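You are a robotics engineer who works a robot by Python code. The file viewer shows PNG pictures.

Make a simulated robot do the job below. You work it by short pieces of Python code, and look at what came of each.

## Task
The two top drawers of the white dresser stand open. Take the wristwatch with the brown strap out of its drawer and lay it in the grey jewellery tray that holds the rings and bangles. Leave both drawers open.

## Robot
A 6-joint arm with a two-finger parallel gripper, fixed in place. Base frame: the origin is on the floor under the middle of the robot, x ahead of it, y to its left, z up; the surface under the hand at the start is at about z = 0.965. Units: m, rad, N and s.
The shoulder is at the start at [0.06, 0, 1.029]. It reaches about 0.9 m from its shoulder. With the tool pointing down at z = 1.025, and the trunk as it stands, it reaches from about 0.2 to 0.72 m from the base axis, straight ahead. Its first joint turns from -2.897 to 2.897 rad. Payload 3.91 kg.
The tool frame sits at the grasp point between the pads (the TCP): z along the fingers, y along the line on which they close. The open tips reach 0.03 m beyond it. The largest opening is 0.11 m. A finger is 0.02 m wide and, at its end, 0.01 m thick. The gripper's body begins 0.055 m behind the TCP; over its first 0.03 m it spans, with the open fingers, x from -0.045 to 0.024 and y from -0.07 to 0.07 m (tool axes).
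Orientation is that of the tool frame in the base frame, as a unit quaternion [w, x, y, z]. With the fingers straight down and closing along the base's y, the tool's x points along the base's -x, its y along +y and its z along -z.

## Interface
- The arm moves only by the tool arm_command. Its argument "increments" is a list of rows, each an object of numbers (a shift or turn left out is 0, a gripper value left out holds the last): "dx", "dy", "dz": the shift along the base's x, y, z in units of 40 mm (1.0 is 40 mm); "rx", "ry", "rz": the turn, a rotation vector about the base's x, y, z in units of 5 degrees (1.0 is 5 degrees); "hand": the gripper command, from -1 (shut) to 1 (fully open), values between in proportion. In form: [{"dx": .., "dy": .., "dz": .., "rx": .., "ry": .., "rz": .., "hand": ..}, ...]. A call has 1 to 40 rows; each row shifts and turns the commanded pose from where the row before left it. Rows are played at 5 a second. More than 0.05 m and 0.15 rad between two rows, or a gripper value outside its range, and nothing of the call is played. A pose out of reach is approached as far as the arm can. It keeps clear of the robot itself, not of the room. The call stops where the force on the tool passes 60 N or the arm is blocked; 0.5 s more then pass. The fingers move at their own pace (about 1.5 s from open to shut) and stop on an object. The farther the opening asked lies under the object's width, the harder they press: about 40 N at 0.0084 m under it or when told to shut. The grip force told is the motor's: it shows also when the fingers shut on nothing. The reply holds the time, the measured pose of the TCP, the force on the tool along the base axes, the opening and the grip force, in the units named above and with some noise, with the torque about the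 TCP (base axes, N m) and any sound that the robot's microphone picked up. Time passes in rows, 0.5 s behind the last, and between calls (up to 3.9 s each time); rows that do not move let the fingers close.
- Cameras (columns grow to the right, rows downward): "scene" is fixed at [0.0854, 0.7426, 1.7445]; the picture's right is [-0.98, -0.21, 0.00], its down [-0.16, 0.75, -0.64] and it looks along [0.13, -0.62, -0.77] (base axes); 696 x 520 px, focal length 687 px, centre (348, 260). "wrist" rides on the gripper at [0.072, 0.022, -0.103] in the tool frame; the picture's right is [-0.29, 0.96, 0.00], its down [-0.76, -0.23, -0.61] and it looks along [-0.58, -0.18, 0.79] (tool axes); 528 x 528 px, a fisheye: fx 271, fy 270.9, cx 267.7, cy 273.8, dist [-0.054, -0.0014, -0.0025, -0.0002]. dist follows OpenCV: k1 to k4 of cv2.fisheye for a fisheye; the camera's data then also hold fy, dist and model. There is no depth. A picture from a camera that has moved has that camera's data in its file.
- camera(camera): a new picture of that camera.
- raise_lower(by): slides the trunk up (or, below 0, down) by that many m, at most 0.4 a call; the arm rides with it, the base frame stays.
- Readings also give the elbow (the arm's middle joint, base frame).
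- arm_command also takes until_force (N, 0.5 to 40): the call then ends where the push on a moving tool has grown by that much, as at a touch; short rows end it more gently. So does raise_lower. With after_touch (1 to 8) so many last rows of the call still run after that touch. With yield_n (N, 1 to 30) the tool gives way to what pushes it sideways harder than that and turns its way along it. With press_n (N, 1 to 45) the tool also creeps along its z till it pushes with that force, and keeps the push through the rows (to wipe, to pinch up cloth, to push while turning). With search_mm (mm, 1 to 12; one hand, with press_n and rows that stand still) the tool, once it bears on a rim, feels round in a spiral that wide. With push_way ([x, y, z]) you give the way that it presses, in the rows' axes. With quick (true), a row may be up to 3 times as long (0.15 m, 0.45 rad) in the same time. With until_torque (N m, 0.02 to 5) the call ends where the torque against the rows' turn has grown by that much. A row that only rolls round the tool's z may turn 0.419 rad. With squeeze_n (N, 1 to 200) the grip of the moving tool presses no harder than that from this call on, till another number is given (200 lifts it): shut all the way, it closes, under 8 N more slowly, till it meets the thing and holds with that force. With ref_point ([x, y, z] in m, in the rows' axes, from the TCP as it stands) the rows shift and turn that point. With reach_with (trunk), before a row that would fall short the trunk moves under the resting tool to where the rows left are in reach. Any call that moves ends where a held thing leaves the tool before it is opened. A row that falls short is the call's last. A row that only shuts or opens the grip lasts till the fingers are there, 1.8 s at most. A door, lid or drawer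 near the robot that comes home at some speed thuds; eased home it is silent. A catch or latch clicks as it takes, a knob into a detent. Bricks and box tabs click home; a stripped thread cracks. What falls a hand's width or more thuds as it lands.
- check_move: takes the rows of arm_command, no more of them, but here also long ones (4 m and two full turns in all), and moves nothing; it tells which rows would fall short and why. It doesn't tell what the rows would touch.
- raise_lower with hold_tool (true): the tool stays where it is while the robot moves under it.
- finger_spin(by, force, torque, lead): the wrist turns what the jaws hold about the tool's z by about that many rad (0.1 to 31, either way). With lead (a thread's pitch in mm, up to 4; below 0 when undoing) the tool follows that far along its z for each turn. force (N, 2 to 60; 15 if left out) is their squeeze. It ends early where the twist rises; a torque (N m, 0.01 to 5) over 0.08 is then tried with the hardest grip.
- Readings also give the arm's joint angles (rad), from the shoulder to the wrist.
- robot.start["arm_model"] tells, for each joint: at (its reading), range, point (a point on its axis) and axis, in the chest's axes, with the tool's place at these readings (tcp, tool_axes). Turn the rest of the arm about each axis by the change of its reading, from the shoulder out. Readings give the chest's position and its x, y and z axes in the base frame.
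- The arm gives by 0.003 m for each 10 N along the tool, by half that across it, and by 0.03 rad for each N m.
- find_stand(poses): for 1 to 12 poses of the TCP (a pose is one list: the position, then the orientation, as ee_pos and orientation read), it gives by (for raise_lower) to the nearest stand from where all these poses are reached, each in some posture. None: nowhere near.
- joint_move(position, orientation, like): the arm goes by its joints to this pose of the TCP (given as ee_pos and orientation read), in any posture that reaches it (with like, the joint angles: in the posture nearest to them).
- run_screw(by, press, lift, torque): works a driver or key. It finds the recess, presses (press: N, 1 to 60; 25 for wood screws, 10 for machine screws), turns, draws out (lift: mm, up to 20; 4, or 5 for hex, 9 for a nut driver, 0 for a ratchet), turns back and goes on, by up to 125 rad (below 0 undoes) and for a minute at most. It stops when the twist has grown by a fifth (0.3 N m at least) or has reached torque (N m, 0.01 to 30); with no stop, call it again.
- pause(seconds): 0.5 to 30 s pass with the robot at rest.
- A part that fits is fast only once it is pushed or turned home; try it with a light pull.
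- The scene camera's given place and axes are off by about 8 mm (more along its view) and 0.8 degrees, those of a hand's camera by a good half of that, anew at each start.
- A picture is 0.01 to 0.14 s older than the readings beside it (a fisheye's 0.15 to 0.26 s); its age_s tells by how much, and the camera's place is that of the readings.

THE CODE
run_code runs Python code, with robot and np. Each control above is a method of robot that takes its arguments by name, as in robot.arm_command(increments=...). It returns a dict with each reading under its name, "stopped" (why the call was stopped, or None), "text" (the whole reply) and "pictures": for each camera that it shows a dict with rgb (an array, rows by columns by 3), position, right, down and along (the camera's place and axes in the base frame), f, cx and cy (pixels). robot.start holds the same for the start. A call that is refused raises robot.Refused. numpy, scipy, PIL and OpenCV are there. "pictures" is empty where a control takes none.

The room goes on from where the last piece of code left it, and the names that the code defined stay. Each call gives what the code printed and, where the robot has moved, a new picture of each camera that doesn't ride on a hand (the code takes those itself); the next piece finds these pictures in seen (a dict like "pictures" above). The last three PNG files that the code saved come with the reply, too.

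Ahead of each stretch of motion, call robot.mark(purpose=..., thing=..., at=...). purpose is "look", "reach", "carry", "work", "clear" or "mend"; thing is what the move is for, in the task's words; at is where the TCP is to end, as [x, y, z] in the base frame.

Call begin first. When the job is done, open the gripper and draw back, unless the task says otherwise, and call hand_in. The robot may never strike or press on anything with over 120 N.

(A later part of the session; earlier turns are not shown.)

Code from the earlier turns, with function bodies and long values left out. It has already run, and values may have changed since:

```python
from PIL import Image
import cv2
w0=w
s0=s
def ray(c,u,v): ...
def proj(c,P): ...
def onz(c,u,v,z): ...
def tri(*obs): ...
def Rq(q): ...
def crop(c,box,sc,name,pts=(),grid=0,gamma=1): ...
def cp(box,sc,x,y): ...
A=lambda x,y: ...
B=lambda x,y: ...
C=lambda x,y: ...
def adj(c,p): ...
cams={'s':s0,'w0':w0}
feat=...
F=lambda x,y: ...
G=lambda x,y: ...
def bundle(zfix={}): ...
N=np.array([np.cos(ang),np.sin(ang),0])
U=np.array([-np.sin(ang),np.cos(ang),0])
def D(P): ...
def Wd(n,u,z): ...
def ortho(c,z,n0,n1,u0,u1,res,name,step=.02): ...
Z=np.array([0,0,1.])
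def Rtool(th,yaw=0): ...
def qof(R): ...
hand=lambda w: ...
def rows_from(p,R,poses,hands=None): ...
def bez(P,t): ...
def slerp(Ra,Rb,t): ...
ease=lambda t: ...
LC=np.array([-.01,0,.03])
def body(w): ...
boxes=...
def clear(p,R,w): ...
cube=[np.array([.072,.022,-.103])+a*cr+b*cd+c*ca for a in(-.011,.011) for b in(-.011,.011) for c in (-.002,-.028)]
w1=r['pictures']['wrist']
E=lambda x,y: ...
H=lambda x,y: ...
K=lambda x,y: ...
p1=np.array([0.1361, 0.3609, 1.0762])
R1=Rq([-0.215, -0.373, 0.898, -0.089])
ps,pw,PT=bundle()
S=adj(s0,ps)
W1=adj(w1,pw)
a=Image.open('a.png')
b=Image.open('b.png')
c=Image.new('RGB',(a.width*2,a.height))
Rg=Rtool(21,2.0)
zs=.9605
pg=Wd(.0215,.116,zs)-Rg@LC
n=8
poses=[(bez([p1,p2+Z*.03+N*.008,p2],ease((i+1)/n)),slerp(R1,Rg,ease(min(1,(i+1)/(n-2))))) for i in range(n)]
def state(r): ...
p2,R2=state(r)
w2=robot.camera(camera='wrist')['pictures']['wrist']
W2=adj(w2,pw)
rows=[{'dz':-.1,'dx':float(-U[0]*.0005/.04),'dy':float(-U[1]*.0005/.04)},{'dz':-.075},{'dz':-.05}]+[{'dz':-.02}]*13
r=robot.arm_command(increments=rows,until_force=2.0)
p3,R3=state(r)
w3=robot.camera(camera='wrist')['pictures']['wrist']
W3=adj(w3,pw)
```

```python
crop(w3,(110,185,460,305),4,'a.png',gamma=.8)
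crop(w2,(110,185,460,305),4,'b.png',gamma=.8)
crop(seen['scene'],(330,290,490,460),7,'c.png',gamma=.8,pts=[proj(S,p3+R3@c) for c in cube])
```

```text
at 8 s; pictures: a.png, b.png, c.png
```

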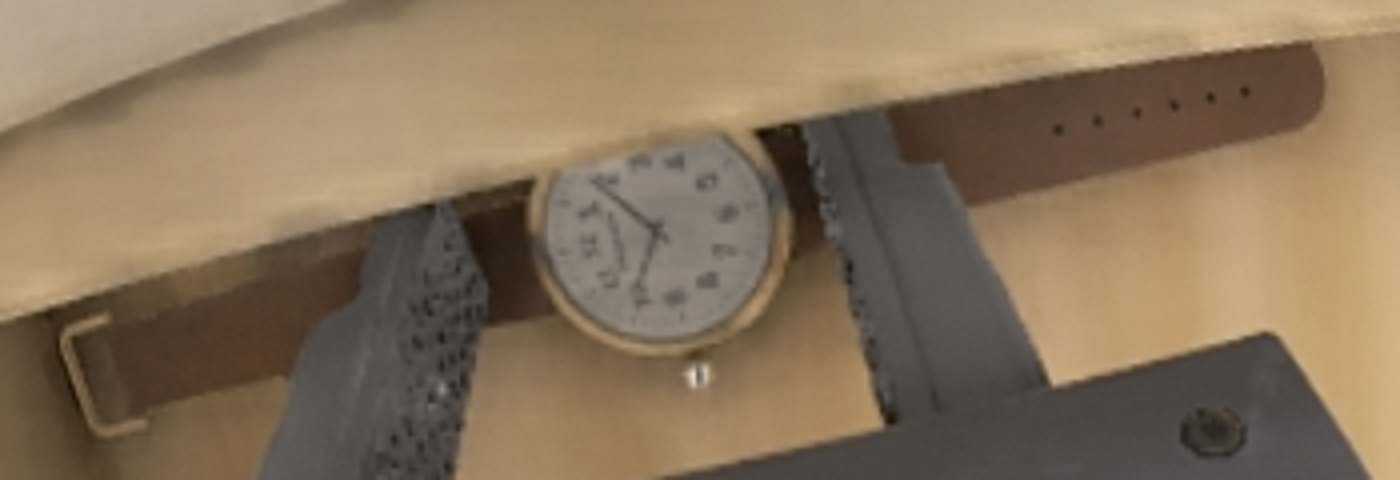

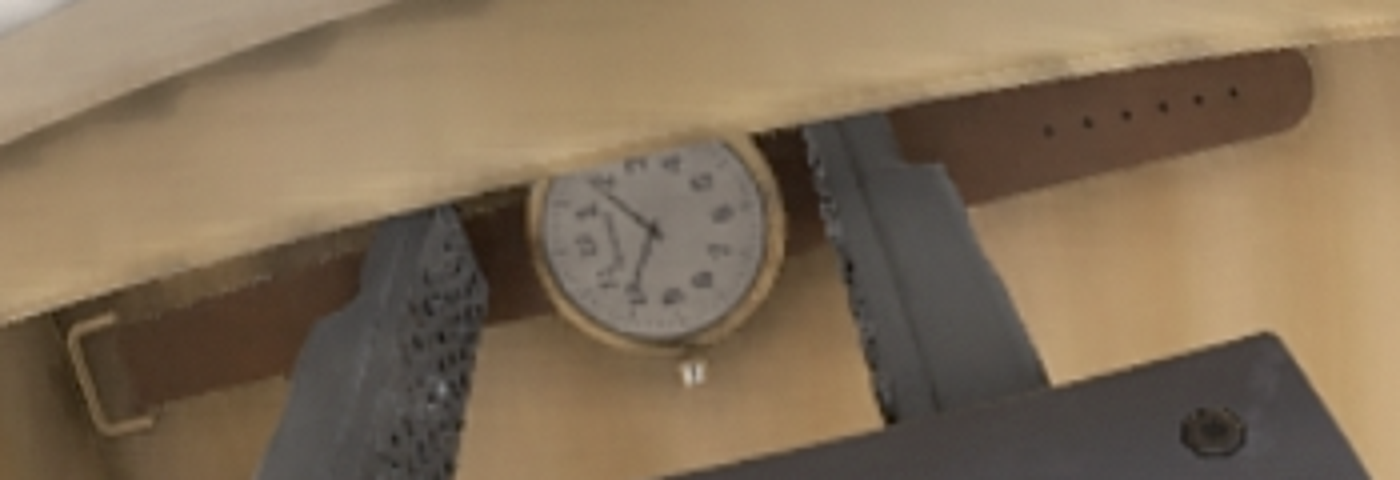

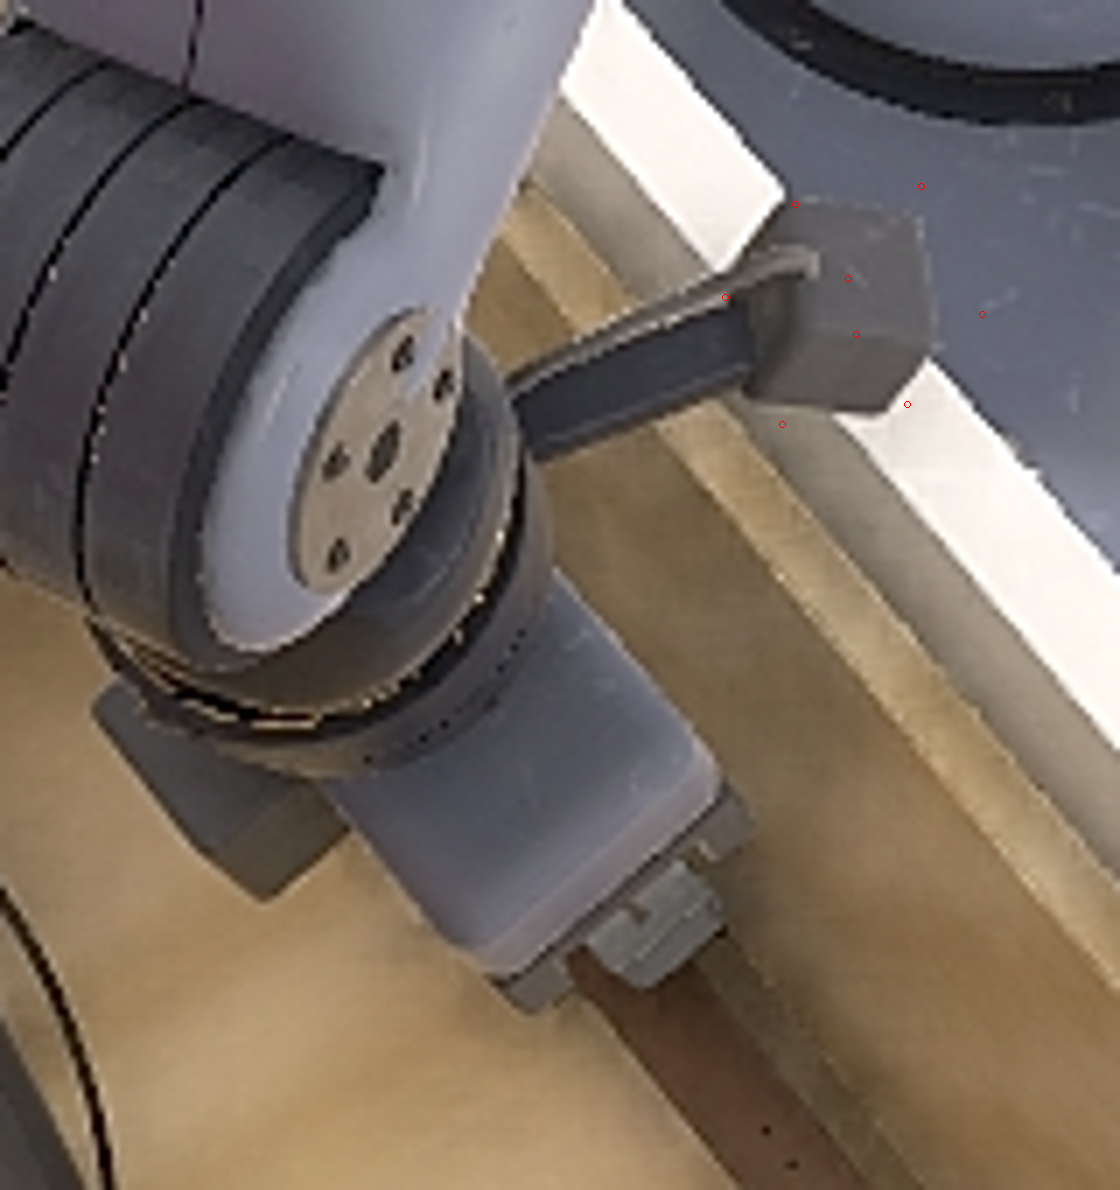

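```python
L=lambda x,y:cp((110,185),4,x,y);M_=lambda x,y:cp((190,170),7,x,y)
cams['w2']=w2;cams['w3']=w3
for k,a,b in [('h1',(1049,131),(1058,129)),('h4',(1163,107),(1174,105)),('h6',(1233,93),(1245,91)),('crown',(693,373),(697,375)),('se1',(135,413),(130,415))]:
    feat[k]['w2']=L(*a);feat[k]['w3']=L(*b)
feat['dial']['w2']=M_(585,507);feat['dial']['w3']=M_(592,509)
feat['bk1']={'w1':E(124,500),'w2':L(106,431),'w3':L(100,433),'s':K(153,171)}
feat['bk2']={'w1':E(99,403),'w2':L(72,331),'w3':L(65,331),'s':K(228,125)}
ps,pw,PT=bundle()
S=adj(s0,ps);W0=adj(w0,pw);W1=adj(w1,pw);W2=adj(w2,pw);W3=adj(w3,pw)
for k,P in PT.items(): print(k,D(P))
for k in ['h1','h6','bk1','bk2','se1']:
    print(k,[D(tri((W1,*feat[k]['w1']),(W,*feat[k][n]))[0]) for W,n in((W2,'w2'),(W3,'w3'))])
```

```text
cost 25.92376807455462 
 [-0.0016 -0.0032  0.0151 -0.0046 -0.0192 -0.0055] [-0.0004  0.0004 -0.0026 -0.0055  0.0046 -0.0056]
gr [0.3666 0.1865 0.9678] [[-0.2, -0.0], [-0.1, -0.2]]
sr [0.423  0.2289 0.9684] [[0.1, 0.0], [0.0, 0.1]]
ruby [0.4322 0.2192 0.9691] [[-0.1, -0.0], [-0.0, -0.1]]
gb [0.4474 0.1131 0.9699] [[-0.0, -0.0], [-0.0, -0.0]]
sb [0.5453 0.1144 0.97  ] [[-0.3, 0.0], [0.0, -0.3], [-0.3, -0.1]]
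tc [ 0.4961 -0.01    0.9794] [[0.6, 0.3], [-0.1, 0.5], [0.3, 0.4]]
td [0.3782 0.1136 0.9816] [[-0.7, -0.1], [-0.2, -0.5]]
dial [0.1177 0.3357 0.9671] [[-0.0, -0.3], [0.2, 0.3], [0.5, 0.4], [-0.5, -0.6]]
h1 [0.0697 0.379  0.9625] [[0.0, -0.2], [0.3, 0.2], [0.5, 0.2], [-0.7, -0.3]]
h6 [0.0437 0.4029 0.9618] [[0.1, -0.0], [-0.1, 0.2], [0.9, 0.2], [-0.8, -0.3]]
h4 [0.0542 0.3933 0.9622] [[0.3, -0.1], [0.0, 0.2], [0.7, 0.3], [-0.8, -0.2]]
crown [0.1337 0.3531 0.9669] [[0.1, -0.2], [-0.1, 0.5], [0.5, 0.3], [-0.3, -0.5]]
fc [0.189  0.2379 0.9621] [[-0.1, -0.4], [0.3, -0.0]]
se1 [0.2017 0.2702 0.9621] [[-0.1, -0.4], [-0.0, -0.0], [0.0, 0.2], [0.2, -0.2]]
se2 [0.1907 0.2584 0.9608] [[0.1, 0.2], [-0.2, 0.0]]
wc [0.1885 0.234  1.0722] [[-0.3, 0.4], [-0.3, -0.2]]
wh1 [0.2005 0.2052 1.1018] [[-0.0, 0.0], [-0.0, -0.0]]
wh2 [0.1882 0.1923 1.101 ] [[0.2, -0.1], [0.1, 0.1]]
tc2 [0.6196 0.1163 0.9834] [[0.1, -0.2], [0.4, 0.0]]
bk1 [0.2109 0.2646 0.9607] [[0.8, -0.2], [-0.6, 0.2], [-0.2, -0.2], [-0.3, 0.3]]
bk2 [0.1973 0.2485 0.9587] [[0.1, -0.1], [-0.5, 0.1], [0.1, -0.1], [-0.1, 0.6]]
gr [ 0.0878 -0.1653  0.9678]
sr [ 0.1576 -0.1755  0.9684]
ruby [ 0.1572 -0.1889  0.9691]
gb [ 0.0925 -0.2743  0.9699]
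sb [ 0.1623 -0.343   0.97  ]
tc [ 0.0393 -0.3955  0.9794]
td [ 0.0442 -0.2248  0.9816]
dial [0.0188 0.1166 0.9671]
h1 [0.0158 0.1812 0.9625]
h6 [0.0146 0.2165 0.9618]
h4 [0.0151 0.2023 0.9622]
crown [0.0424 0.1175 0.9669]
fc [-0.0005 -0.0029  0.9621]
se1 [0.0313 0.0108 0.9621]
se2 [0.0152 0.0104 0.9608]
wc [-0.0037 -0.0052  1.0722]
wh1 [-0.0157 -0.034   1.1018]
wh2 [-0.0335 -0.0344  1.101 ]
tc2 [ 0.2159 -0.3944  0.9834]
bk1 [0.0339 0.0003 0.9607]
bk2 [ 0.0129 -0.0013  0.9587]
h1 [array([0.0156, 0.1809, 0.9627]), array([0.0157, 0.1806, 0.9658])]
h6 [array([0.0145, 0.2171, 0.9596]), array([0.0146, 0.216 , 0.964 ])]
bk1 [array([ 0.0342, -0.0018,  0.9578]), array([ 0.0341, -0.001 ,  0.9595])]
bk2 [array([ 0.013 , -0.0021,  0.9573]), array([ 0.0129, -0.0015,  0.9585])]
se1 [array([0.0313, 0.0105, 0.9615]), array([0.0313, 0.0113, 0.963 ])]
at 8 s; pictures: none, as the robot has not moved
```

```python
d=(N*.001+U*.0006)/.04/2
rows=[{'dz':-.02,'dx':float(d[0]),'dy':float(d[1])}]*2+[{'dz':-.02}]*13
r=robot.arm_command(increments=rows,until_force=3.0);print(r['text'])
p4,R4=state(r)
w4=robot.camera(camera='wrist')['pictures']['wrist'];W4=adj(w4,pw)
crop(w4,(0,0,528,528),2,'a.png')
crop(w4,(110,185,460,305),4,'b.png',[proj(W4,PT[k]) for k in ('dial','h1','h6','bk1','bk2')],gamma=.7)
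```

```text
t: 8.7
ee_pos: [0.1216, 0.3385, 1.0021]
orientation: [-0.17, -0.395, 0.9, -0.076]
contact_force: [-0.3, 0.0, -0.1]
ft_torque: [-0.01, 0.05, 0.03]
gripper_width: 0.052
finger_force: 0.1
joint angles: [-1.292, 0.424, 0.0, 1.614, 0.164, 1.44, 0.414]
elbow: [0.0952, 0.1164, 1.3711]
joints allow a turn about the tool's z of: [2.443, -3.316]
trunk travel left (down, up): [-0.469, 0.121]
chest position: [-0.0013, 0.0006, 1.0291]
chest axes: [[1.0, 0.0, 0.0001], [0.0, 1.0, -0.0013], [-0.0001, 0.0013, 1.0]]
stopped in row 3: the force on the tool changed by as much as was asked; the commanded pose now lies on the row's line, as far along as the tool got
low corner [0.0219 0.1157 0.9705] y axis -0.03698181560622244 -0.0024982487276419274
at 9 s; pictures: scene, a.png, b.png
```

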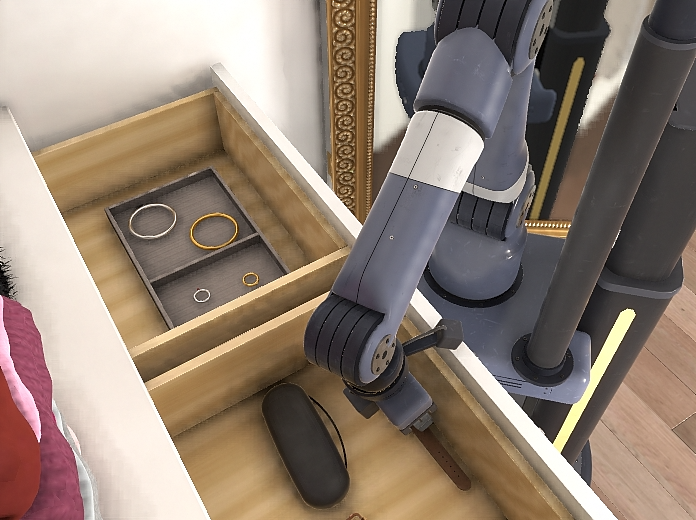

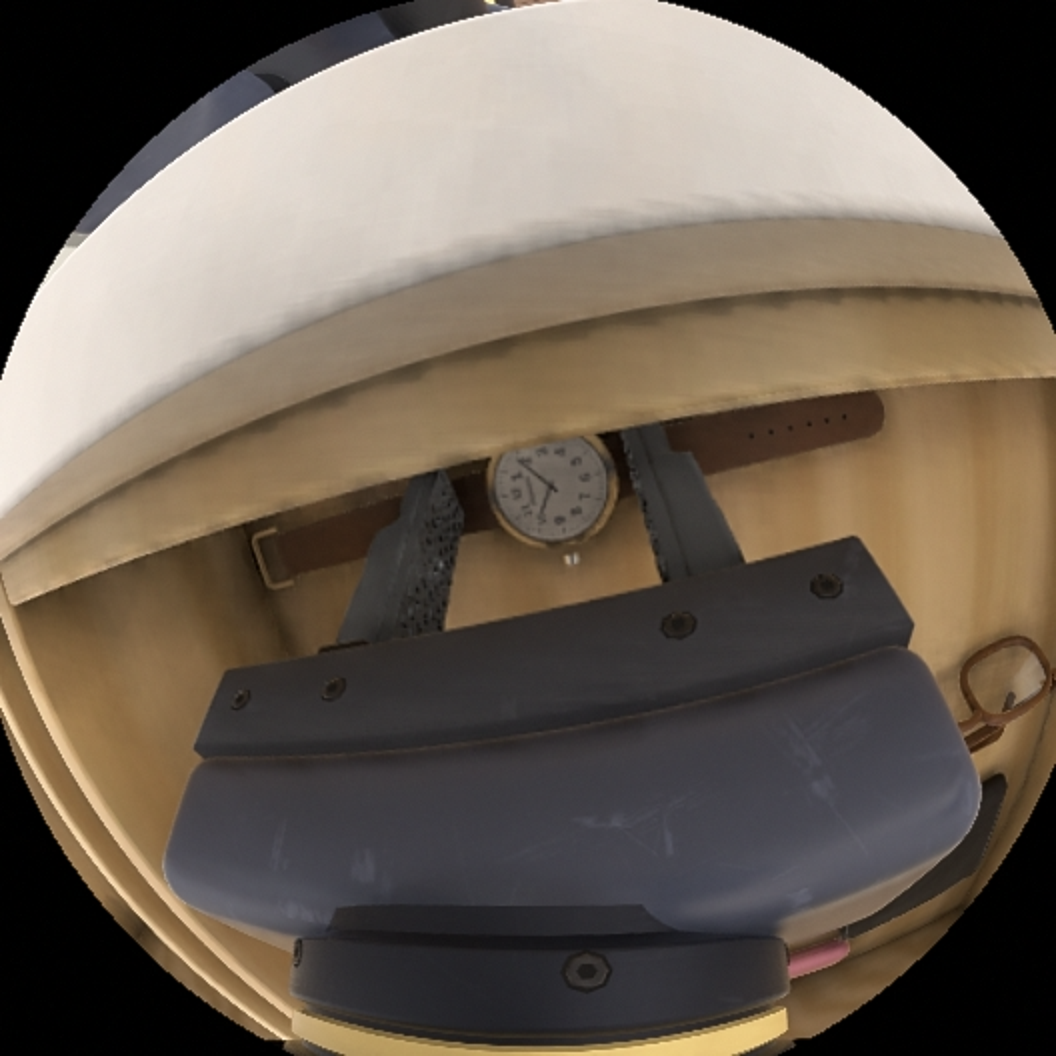

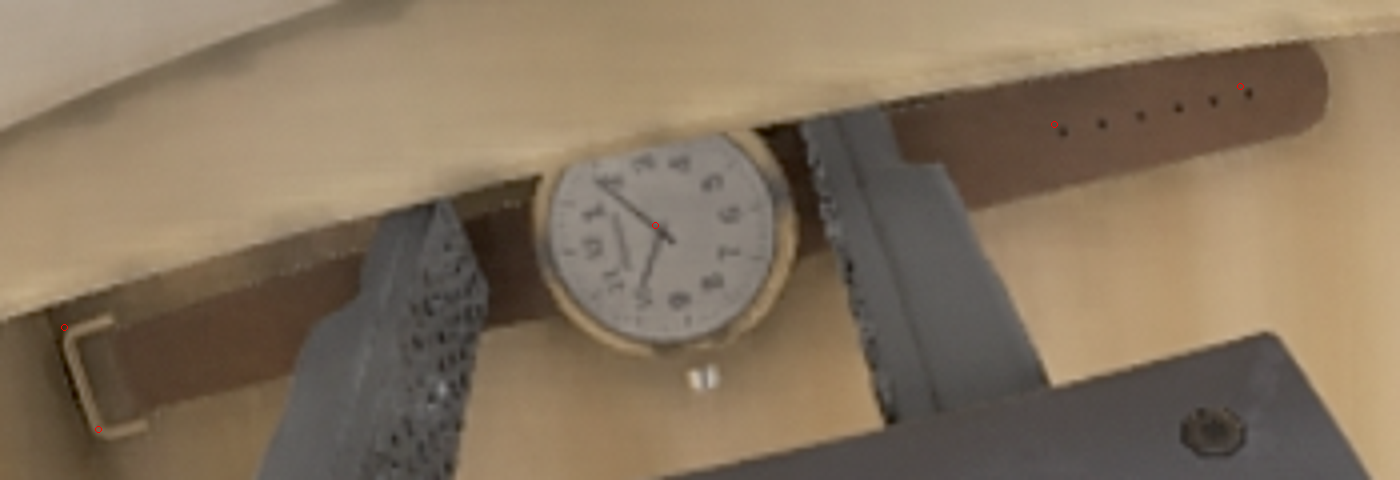

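```python
def shift(a,b,box):
    g=lambda c:cv2.GaussianBlur(cv2.cvtColor(c['rgb'],cv2.COLOR_RGB2GRAY).astype(np.float32),(0,0),.8)[box[1]:box[3],box[0]:box[2]]
    try:
        cc,M=cv2.findTransformECC(g(a),g(b),np.eye(2,3,dtype=np.float32),cv2.MOTION_TRANSLATION,(3,200,1e-6),None,1)
        return np.round(M[:,2],2),round(cc,3)
    except Exception as e: return None
for k,b in dict(dial=(250,225,305,285),buckle=(128,266,152,298),holes=(368,203,445,222),glasses=(478,315,522,365),pink=(450,368,485,395),sidecorner=(2,280,30,315),body=(320,295,360,330),finger=(195,240,235,300),floorline=(130,300,155,330)).items():
    print(k,shift(w2,w3,b),shift(w3,w4,b))
for k,b in dict(tip=(435,455,478,495),corner=(352,232,385,290),case=(255,378,320,430),tray=(120,195,245,255)).items():
    print('scene',k,shift(s0,seen['scene'],b))
for w,p,R in((w1,p1,R1),(w2,p2,R2),(w3,p3,R3),(w4,p4,R4)): print(D(w['position']),D(p+R@np.array([.072,.022,-.103])),w['along'],w['right'])
ortho(W4,.9625,-.02,.08,-.02,.26,.00025,'a.png',.01)
crop(w4,(190,190,360,300),8,'b.png',gamma=.55)
```

```text
dial (array([1.16, 0.42], dtype=float32), 0.797) (array([1.19, 0.37], dtype=float32), 0.861)
buckle (array([-1.57,  0.27], dtype=float32), 0.84) (array([0.81, 0.4 ], dtype=float32), 0.933)
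holes (array([ 2.63, -0.78], dtype=float32), 0.982) (array([0.82, 0.21], dtype=float32), 0.95)
glasses (array([2.33, 0.6 ], dtype=float32), 0.971) (array([0.08, 0.21], dtype=float32), 0.989)
pink (array([14.67, 26.14], dtype=float32), 0.891) (array([0.02, 0.02], dtype=float32), 0.995)
sidecorner (array([-3.75,  1.29], dtype=float32), 0.984) (array([ 0.19, -0.48], dtype=float32), 0.981)
body (array([-0.02, -0.02], dtype=float32), 0.995) (array([-0.02,  0.04], dtype=float32), 0.996)
finger (array([-0.,  0.], dtype=float32), 0.993) (array([0. , 0.1], dtype=float32), 0.996)
floorline (array([-1.26,  0.94], dtype=float32), 0.824) (array([-0.09, -0.23], dtype=float32), 0.962)
scene tip (array([-0.29,  0.38], dtype=float32), 0.953)
scene corner (array([-10.1 ,  14.86], dtype=float32), 0.364)
scene case (array([ 0.18, -0.29], dtype=float32), 0.8)
scene tray (array([0.02, 0.01], dtype=float32), 0.993)
[0.032  0.1428 1.2014] [0.0322 0.1432 1.2006] [ 0.2362 -0.0115 -0.9716] [-0.496   0.8584 -0.1308]
[-0.007   0.1367  1.1272] [-0.0054  0.1389  1.1272] [ 0.3001  0.0645 -0.9517] [-0.5229  0.8456 -0.1076]
[-0.0062  0.1363  1.1254] [-0.0071  0.1369  1.1242] [ 0.2997  0.0647 -0.9518] [-0.5222  0.8461 -0.107 ]
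[-0.0058  0.1363  1.1254] [-0.0066  0.137   1.1242] [ 0.2999  0.0648 -0.9518] [-0.5223  0.846  -0.107 ]
at 9 s; pictures: a.png, b.png
```

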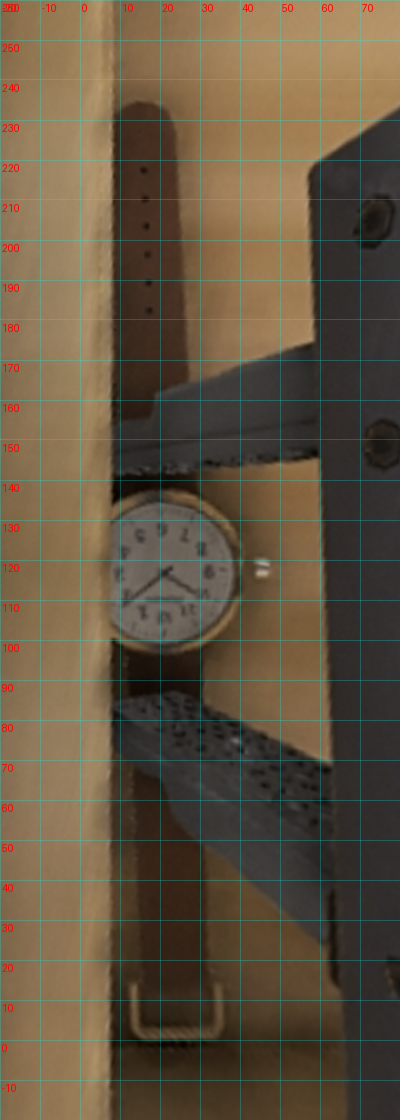

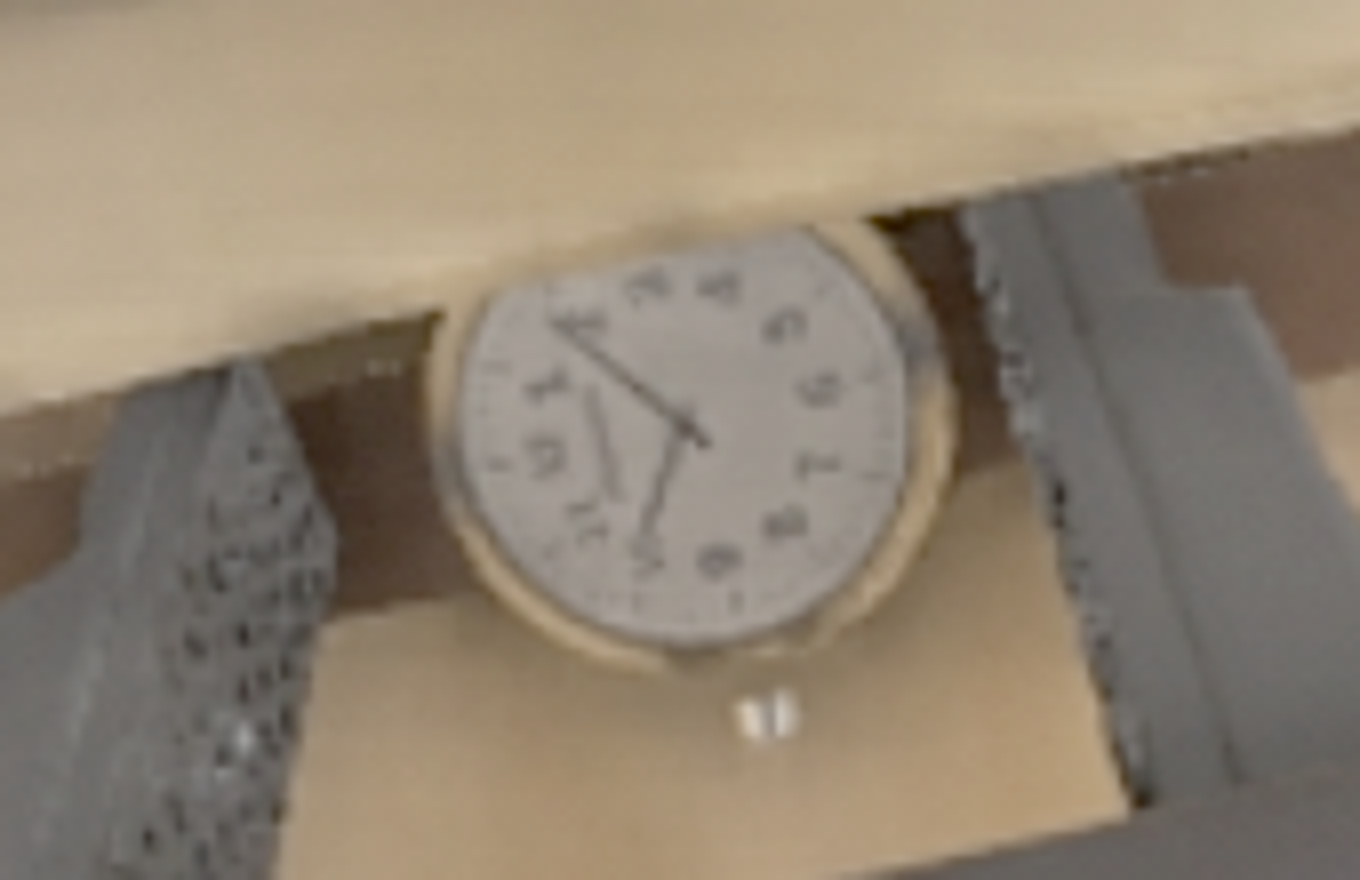

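```python
robot.mark(purpose='reach',thing='wristwatch with the brown strap',at=(p4-Z*.0006).tolist())
r=robot.arm_command(increments=[{'dz':-.015},{'hand':-1},{},{},{}],squeeze_n=12);print(r['text'])
p5,R5=state(r)
w5=robot.camera(camera='wrist')['pictures']['wrist'];W5=adj(w5,pw)
crop(w5,(110,185,460,305),4,'a.png',gamma=.7)
crop(w5,(190,190,360,300),8,'b.png',gamma=.55)
```

```text
t: 10.7
ee_pos: [0.1208, 0.3402, 1.0029]
orientation: [-0.166, -0.396, 0.9, -0.077]
contact_force: [1.1, -0.5, 5.1]
mean force: [1.09, 0.12, 5.27]
ft_torque: [-0.02, -0.02, 0.0]
gripper_width: 0.0377
finger_force: 7.7
joint angles: [-1.295, 0.426, 0.0, 1.611, 0.159, 1.442, 0.419]
elbow: [0.0955, 0.1178, 1.374]
joints allow a turn about the tool's z of: [2.443, -3.316]
trunk travel left (down, up): [-0.469, 0.121]
chest position: [-0.0012, 0.0005, 1.0291]
chest axes: [[1.0, 0.0, 0.0], [0.0, 1.0, -0.0011], [0.0, 0.0011, 1.0]]
low corner [0.0228 0.1173 0.9713] y axis -0.03969407466579265 -0.007125855117609575
at 11 s; pictures: scene, a.png, b.png
```

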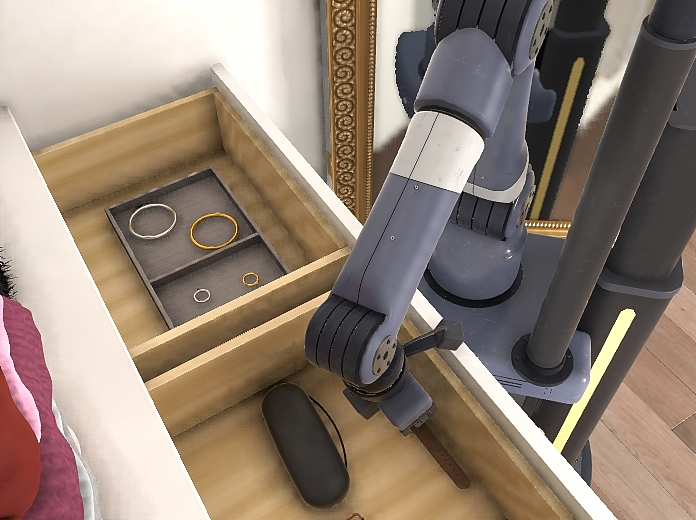

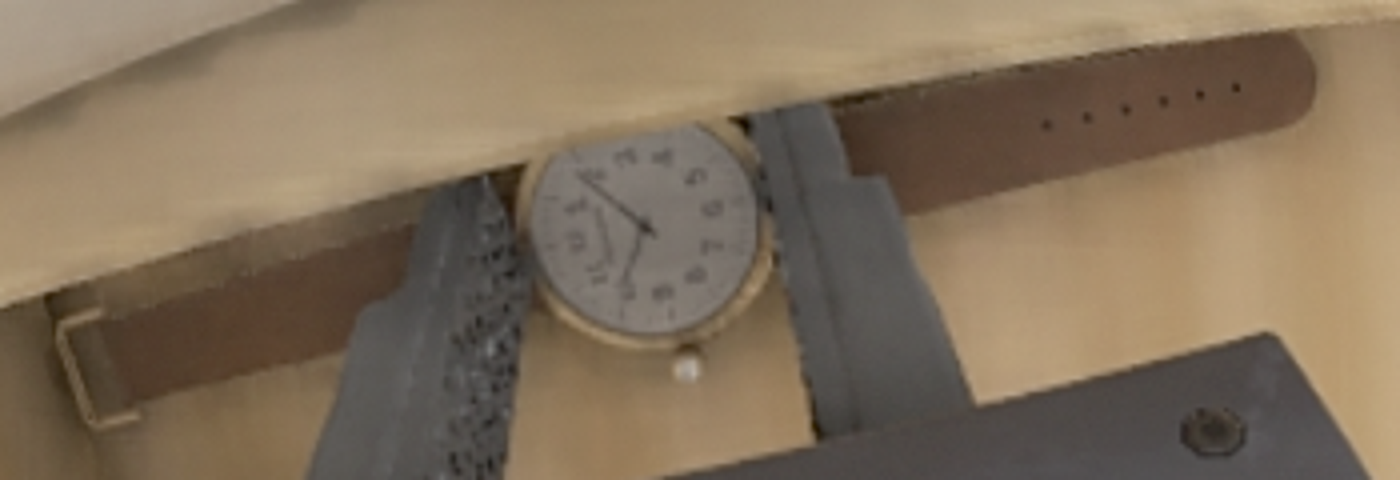

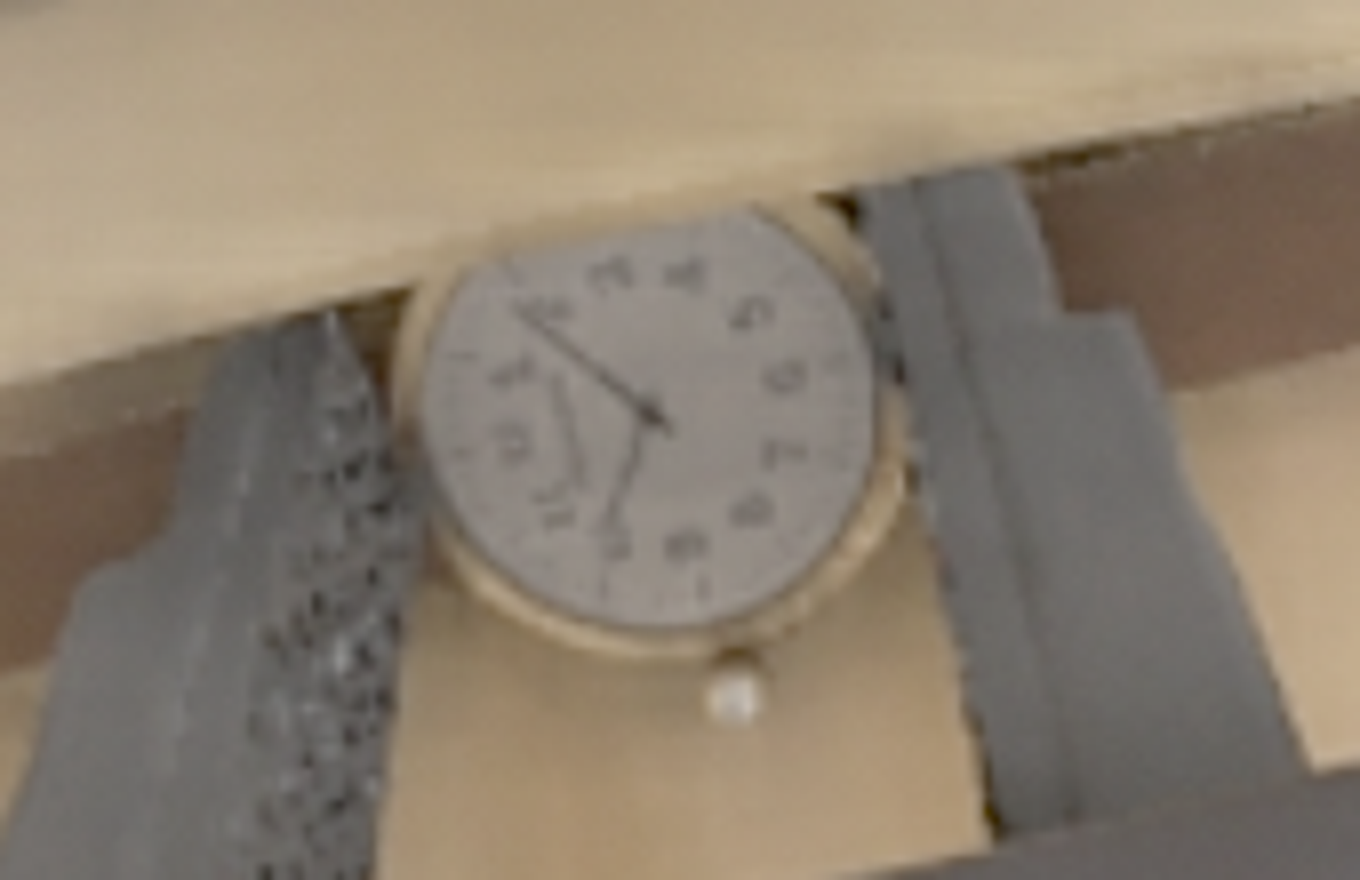

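```python
p6=p5+Z*.03+N*.012+U*.004
n=7
poses=[(bez([p5,p5+Z*.012+U*.002,p6],ease((i+1)/n)),R5) for i in range(n)]
robot.mark(purpose='carry',thing='wristwatch with the brown strap',at=Wd(.14,-.27,1.01).tolist())
r=robot.arm_command(increments=rows_from(p5,R5,poses));print(r['text'])
p6,R6=state(r)
w6=robot.camera(camera='wrist')['pictures']['wrist'];W6=adj(w6,pw)
crop(w6,(0,0,528,528),2,'a.png')
crop(w6,(110,185,460,305),4,'b.png',gamma=.7)
```

```text
t: 11.9
ee_pos: [0.1226, 0.3442, 1.0174]
orientation: [-0.165, -0.397, 0.9, -0.076]
contact_force: [-0.4, 0.4, -0.7]
ft_torque: [0.02, -0.02, -0.01]
gripper_width: 0.0253
finger_force: 0.2
joint angles: [-1.295, 0.414, 0.0, 1.58, 0.159, 1.48, 0.424]
elbow: [0.0936, 0.1124, 1.374]
joints allow a turn about the tool's z of: [2.443, -3.316]
trunk travel left (down, up): [-0.469, 0.121]
chest position: [-0.0013, 0.0006, 1.0291]
chest axes: [[1.0, 0.0, 0.0], [0.0, 1.0, -0.0013], [0.0, 0.0013, 1.0]]
stopped in row 4: the held thing left the tool; the commanded pose is now the measured one
low corner [0.0269 0.1189 0.9858] y axis -0.041296685322249733 -0.005786470253145576
at 12 s; pictures: scene, a.png, b.png
```

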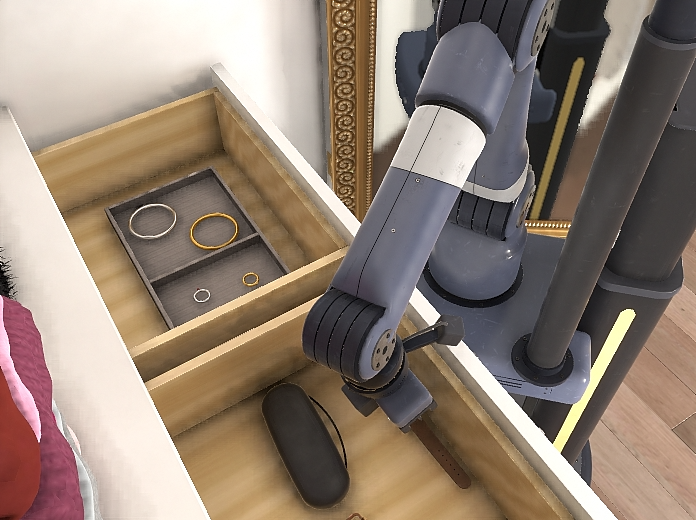

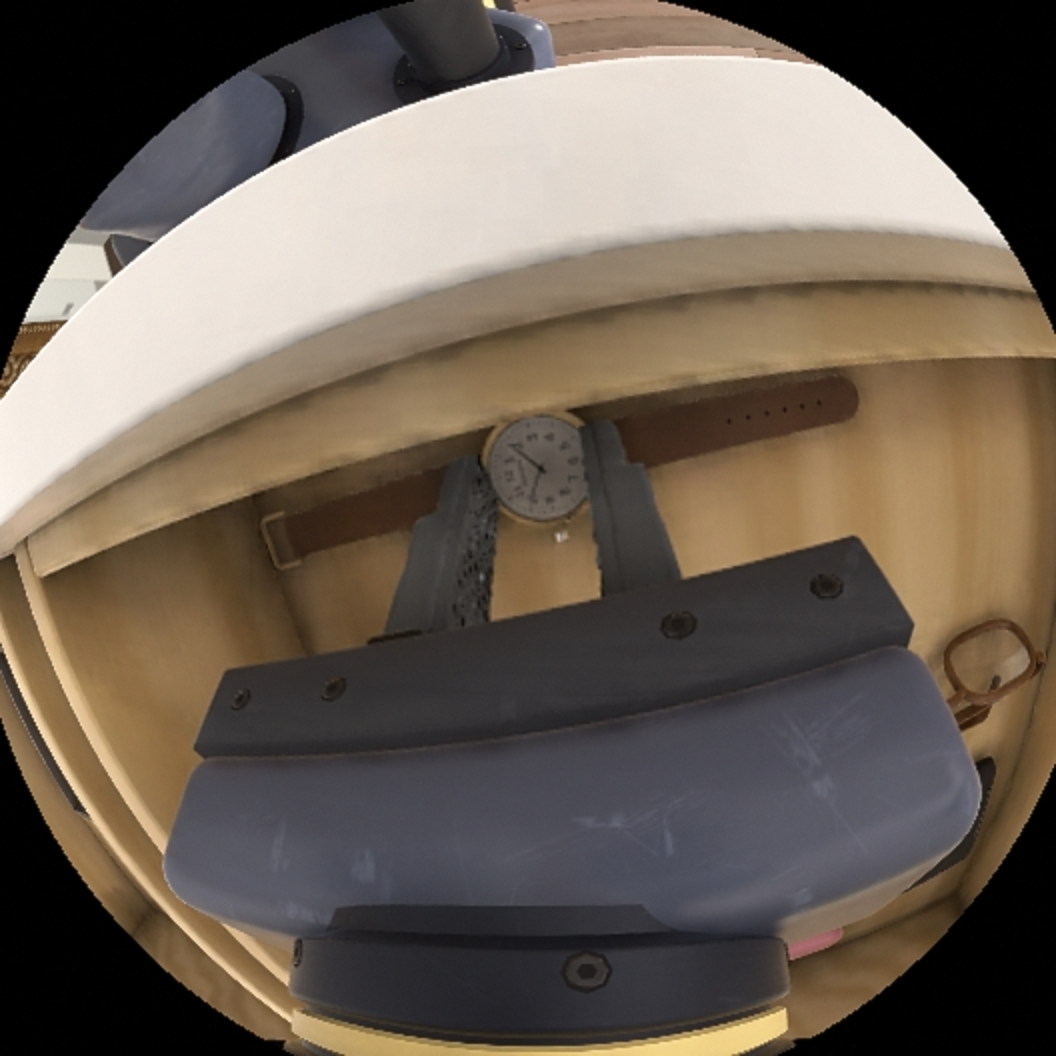

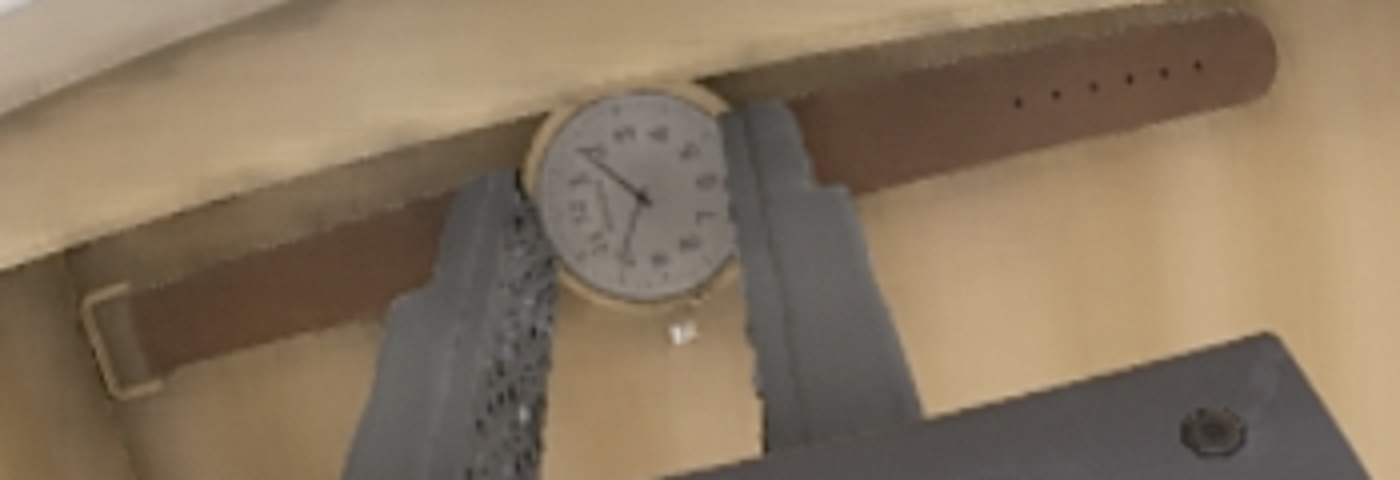

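```python
ortho(W1,.963,-.04,.22,-.03,.45,.00045,'a.png')
ortho(S,.975,-.04,.22,-.03,.3,.0003,'b.png')
# gripper body's ends from the wrist picture, on the tool plane x=0.024
for n,(u,v) in dict(railL=(226,664),railR=(857,536),railL2=(196,752),railR2=(912,635),bodyL=(165,860),bodyR=(980,790)).items():
    o,d=ray(W1,u/2-.25,v/2-.25);o=R1.T@(o-p1);d=R1.T@d
    print(n,[o+d*(x-o[0])/d[0] for x in (.020,.024)])
print('dial now',D(onz(W6,*L(645,196),.9675)),D(onz(W6,*L(1198,66),.9625)),D(onz(W6,*L(103,347),.9625)))
print(D(onz(W5,*L(645,226),.9675)))
```

```text
railL [array([ 0.02  , -0.0587, -0.0476]), array([ 0.024 , -0.0527, -0.0519])]
railR [array([ 0.02  ,  0.0566, -0.0489]), array([ 0.024 ,  0.054 , -0.0531])]
railL2 [array([ 0.02  , -0.0567, -0.0692]), array([ 0.024 , -0.0509, -0.072 ])]
railR2 [array([ 0.02  ,  0.0556, -0.0696]), array([ 0.024 ,  0.0531, -0.0723])]
bodyL [array([ 0.02  , -0.0557, -0.0919]), array([ 0.024, -0.05 , -0.093])]
bodyR [array([ 0.02  ,  0.0552, -0.0936]), array([ 0.024 ,  0.0527, -0.0945])]
dial now [0.0195 0.1169 0.9675] [0.0148 0.2167 0.9625] [0.0242 0.0015 0.9625]
[0.02   0.1151 0.9675]
at 12 s; pictures: a.png, b.png
```

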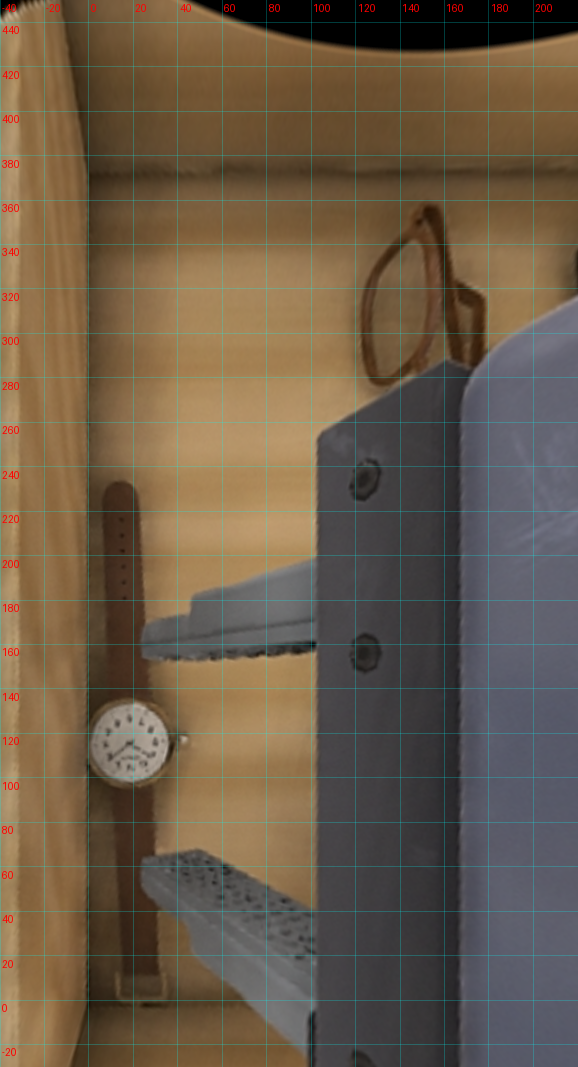

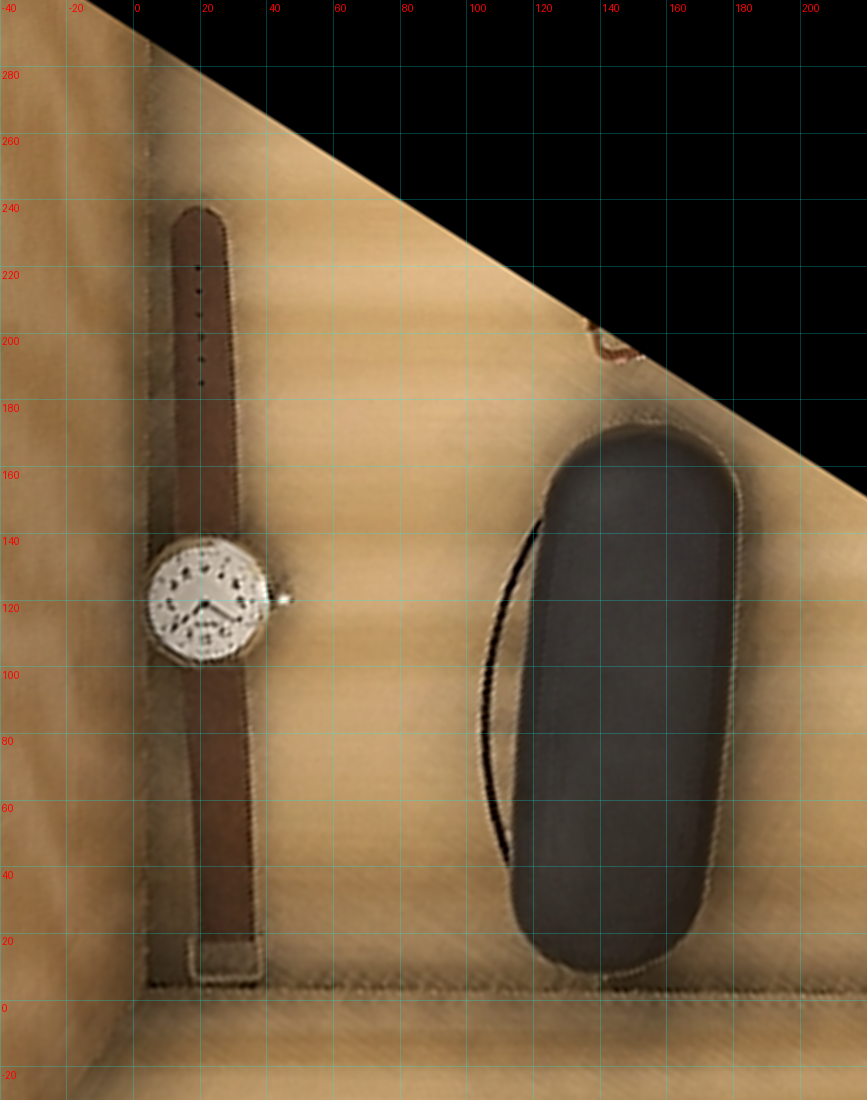

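```python
p7=Wd(.0218,.1172,.9695)-Rg@LC
robot.mark(purpose='mend',thing='wristwatch with the brown strap',at=p7.tolist())
ts=[.03,.12,.3,.52,.72,.86,.95,1]
poses=[(bez([p6,p7+Z*.011,p7],t),slerp(R6,Rg,t)) for t in ts]
r=robot.arm_command(increments=rows_from(p6,R6,poses,[hand(.047)]*len(ts))+[{'hand':hand(.039)},{},{}]);print(r['text'])
p7,R7=state(r)
w7=robot.camera(camera='wrist')['pictures']['wrist'];W7=adj(w7,pw)
crop(w7,(110,185,460,305),4,'b.png',gamma=.7)
```

```text
t: 15.0
ee_pos: [0.1214, 0.3402, 1.0029]
orientation: [-0.168, -0.393, 0.901, -0.073]
contact_force: [0.1, -0.2, 3.2]
mean force: [-0.35, -0.36, 4.99]
ft_torque: [-0.01, 0.03, 0.01]
gripper_width: 0.0402
finger_force: 1.0
joint angles: [-1.293, 0.421, 0.0, 1.62, 0.166, 1.431, 0.421]
elbow: [0.0934, 0.1142, 1.3718]
joints allow a turn about the tool's z of: [2.443, -3.316]
trunk travel left (down, up): [-0.469, 0.121]
chest position: [-0.0013, 0.0004, 1.0291]
chest axes: [[1.0, 0.0, 0.0001], [0.0, 1.0, -0.0011], [-0.0001, 0.0011, 1.0]]
low corner [0.0231 0.1171 0.9713] y axis -0.0318742157919251 0.0005020989134859877
at 15 s; pictures: scene, b.png
```

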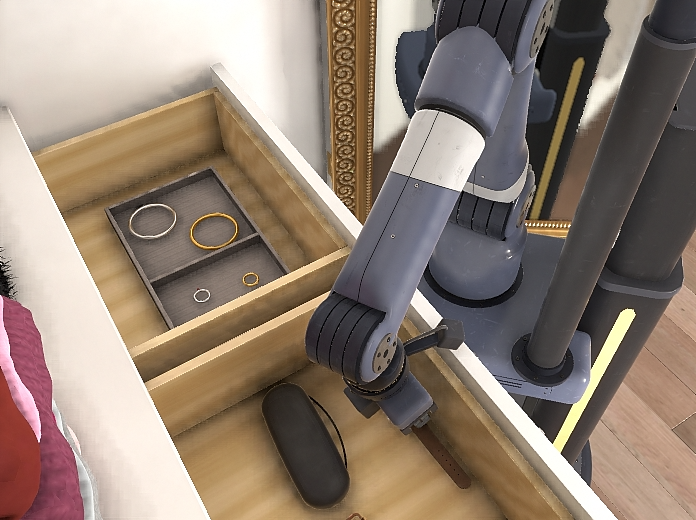

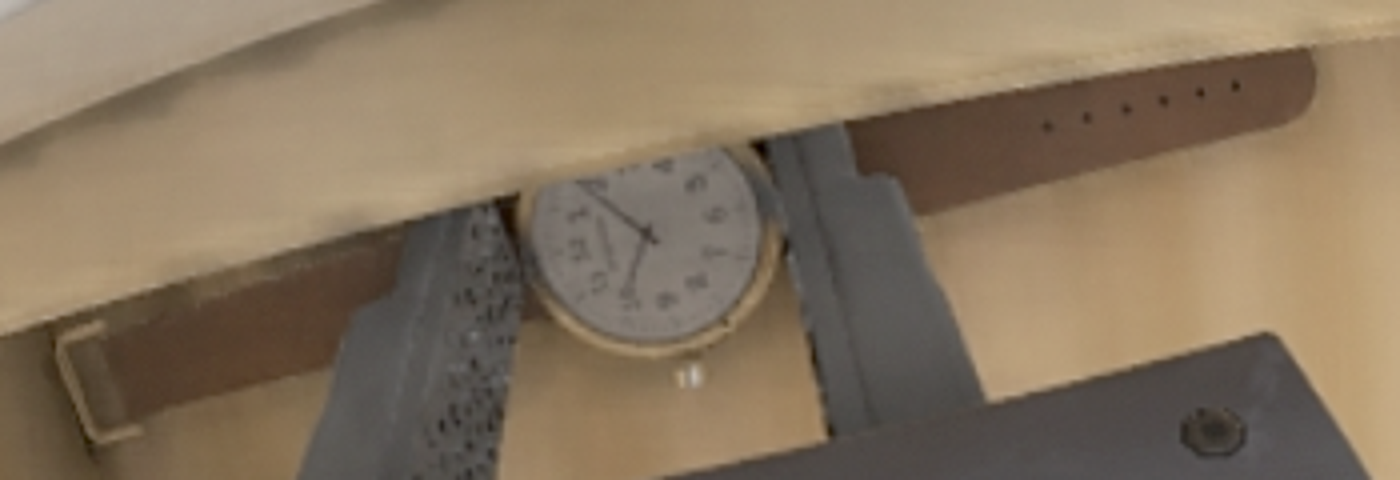

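```python
p8=p7+N*.046+U*.036
robot.mark(purpose='work',thing='wristwatch with the brown strap',at=p8.tolist())
n=12
poses=[(p7+(p8-p7)*ease((i+1)/n),R7) for i in range(n)]
r=robot.arm_command(increments=rows_from(p7,R7,poses),press_n=4,push_way=[0,0,-1]);print(r['text'])
p8,R8=state(r)
w8=robot.camera(camera='wrist')['pictures']['wrist'];W8=adj(w8,pw)
crop(w8,(0,0,528,528),2,'a.png')
crop(w8,(110,185,460,305),4,'b.png',gamma=.7)
```

```text
t: 17.8
ee_pos: [0.1291, 0.3967, 1.0036]
orientation: [-0.167, -0.391, 0.902, -0.072]
contact_force: [0.0, -1.5, 4.3]
ft_torque: [-0.04, -0.01, 0.01]
gripper_width: 0.0398
finger_force: 0.4
joint angles: [-1.312, 0.557, 0.0, 1.415, 0.171, 1.496, 0.45]
elbow: [0.1012, 0.1648, 1.3565]
joints allow a turn about the tool's z of: [2.443, -3.316]
trunk travel left (down, up): [-0.469, 0.121]
chest position: [-0.0013, 0.0005, 1.0291]
chest axes: [[1.0, 0.0, 0.0001], [0.0, 1.0, -0.0012], [-0.0001, 0.0012, 1.0]]
low corner [0.0688 0.1514 0.972 ] y axis -0.027296339118234033 0.0007063121899879843
at 18 s; pictures: scene, a.png, b.png
```

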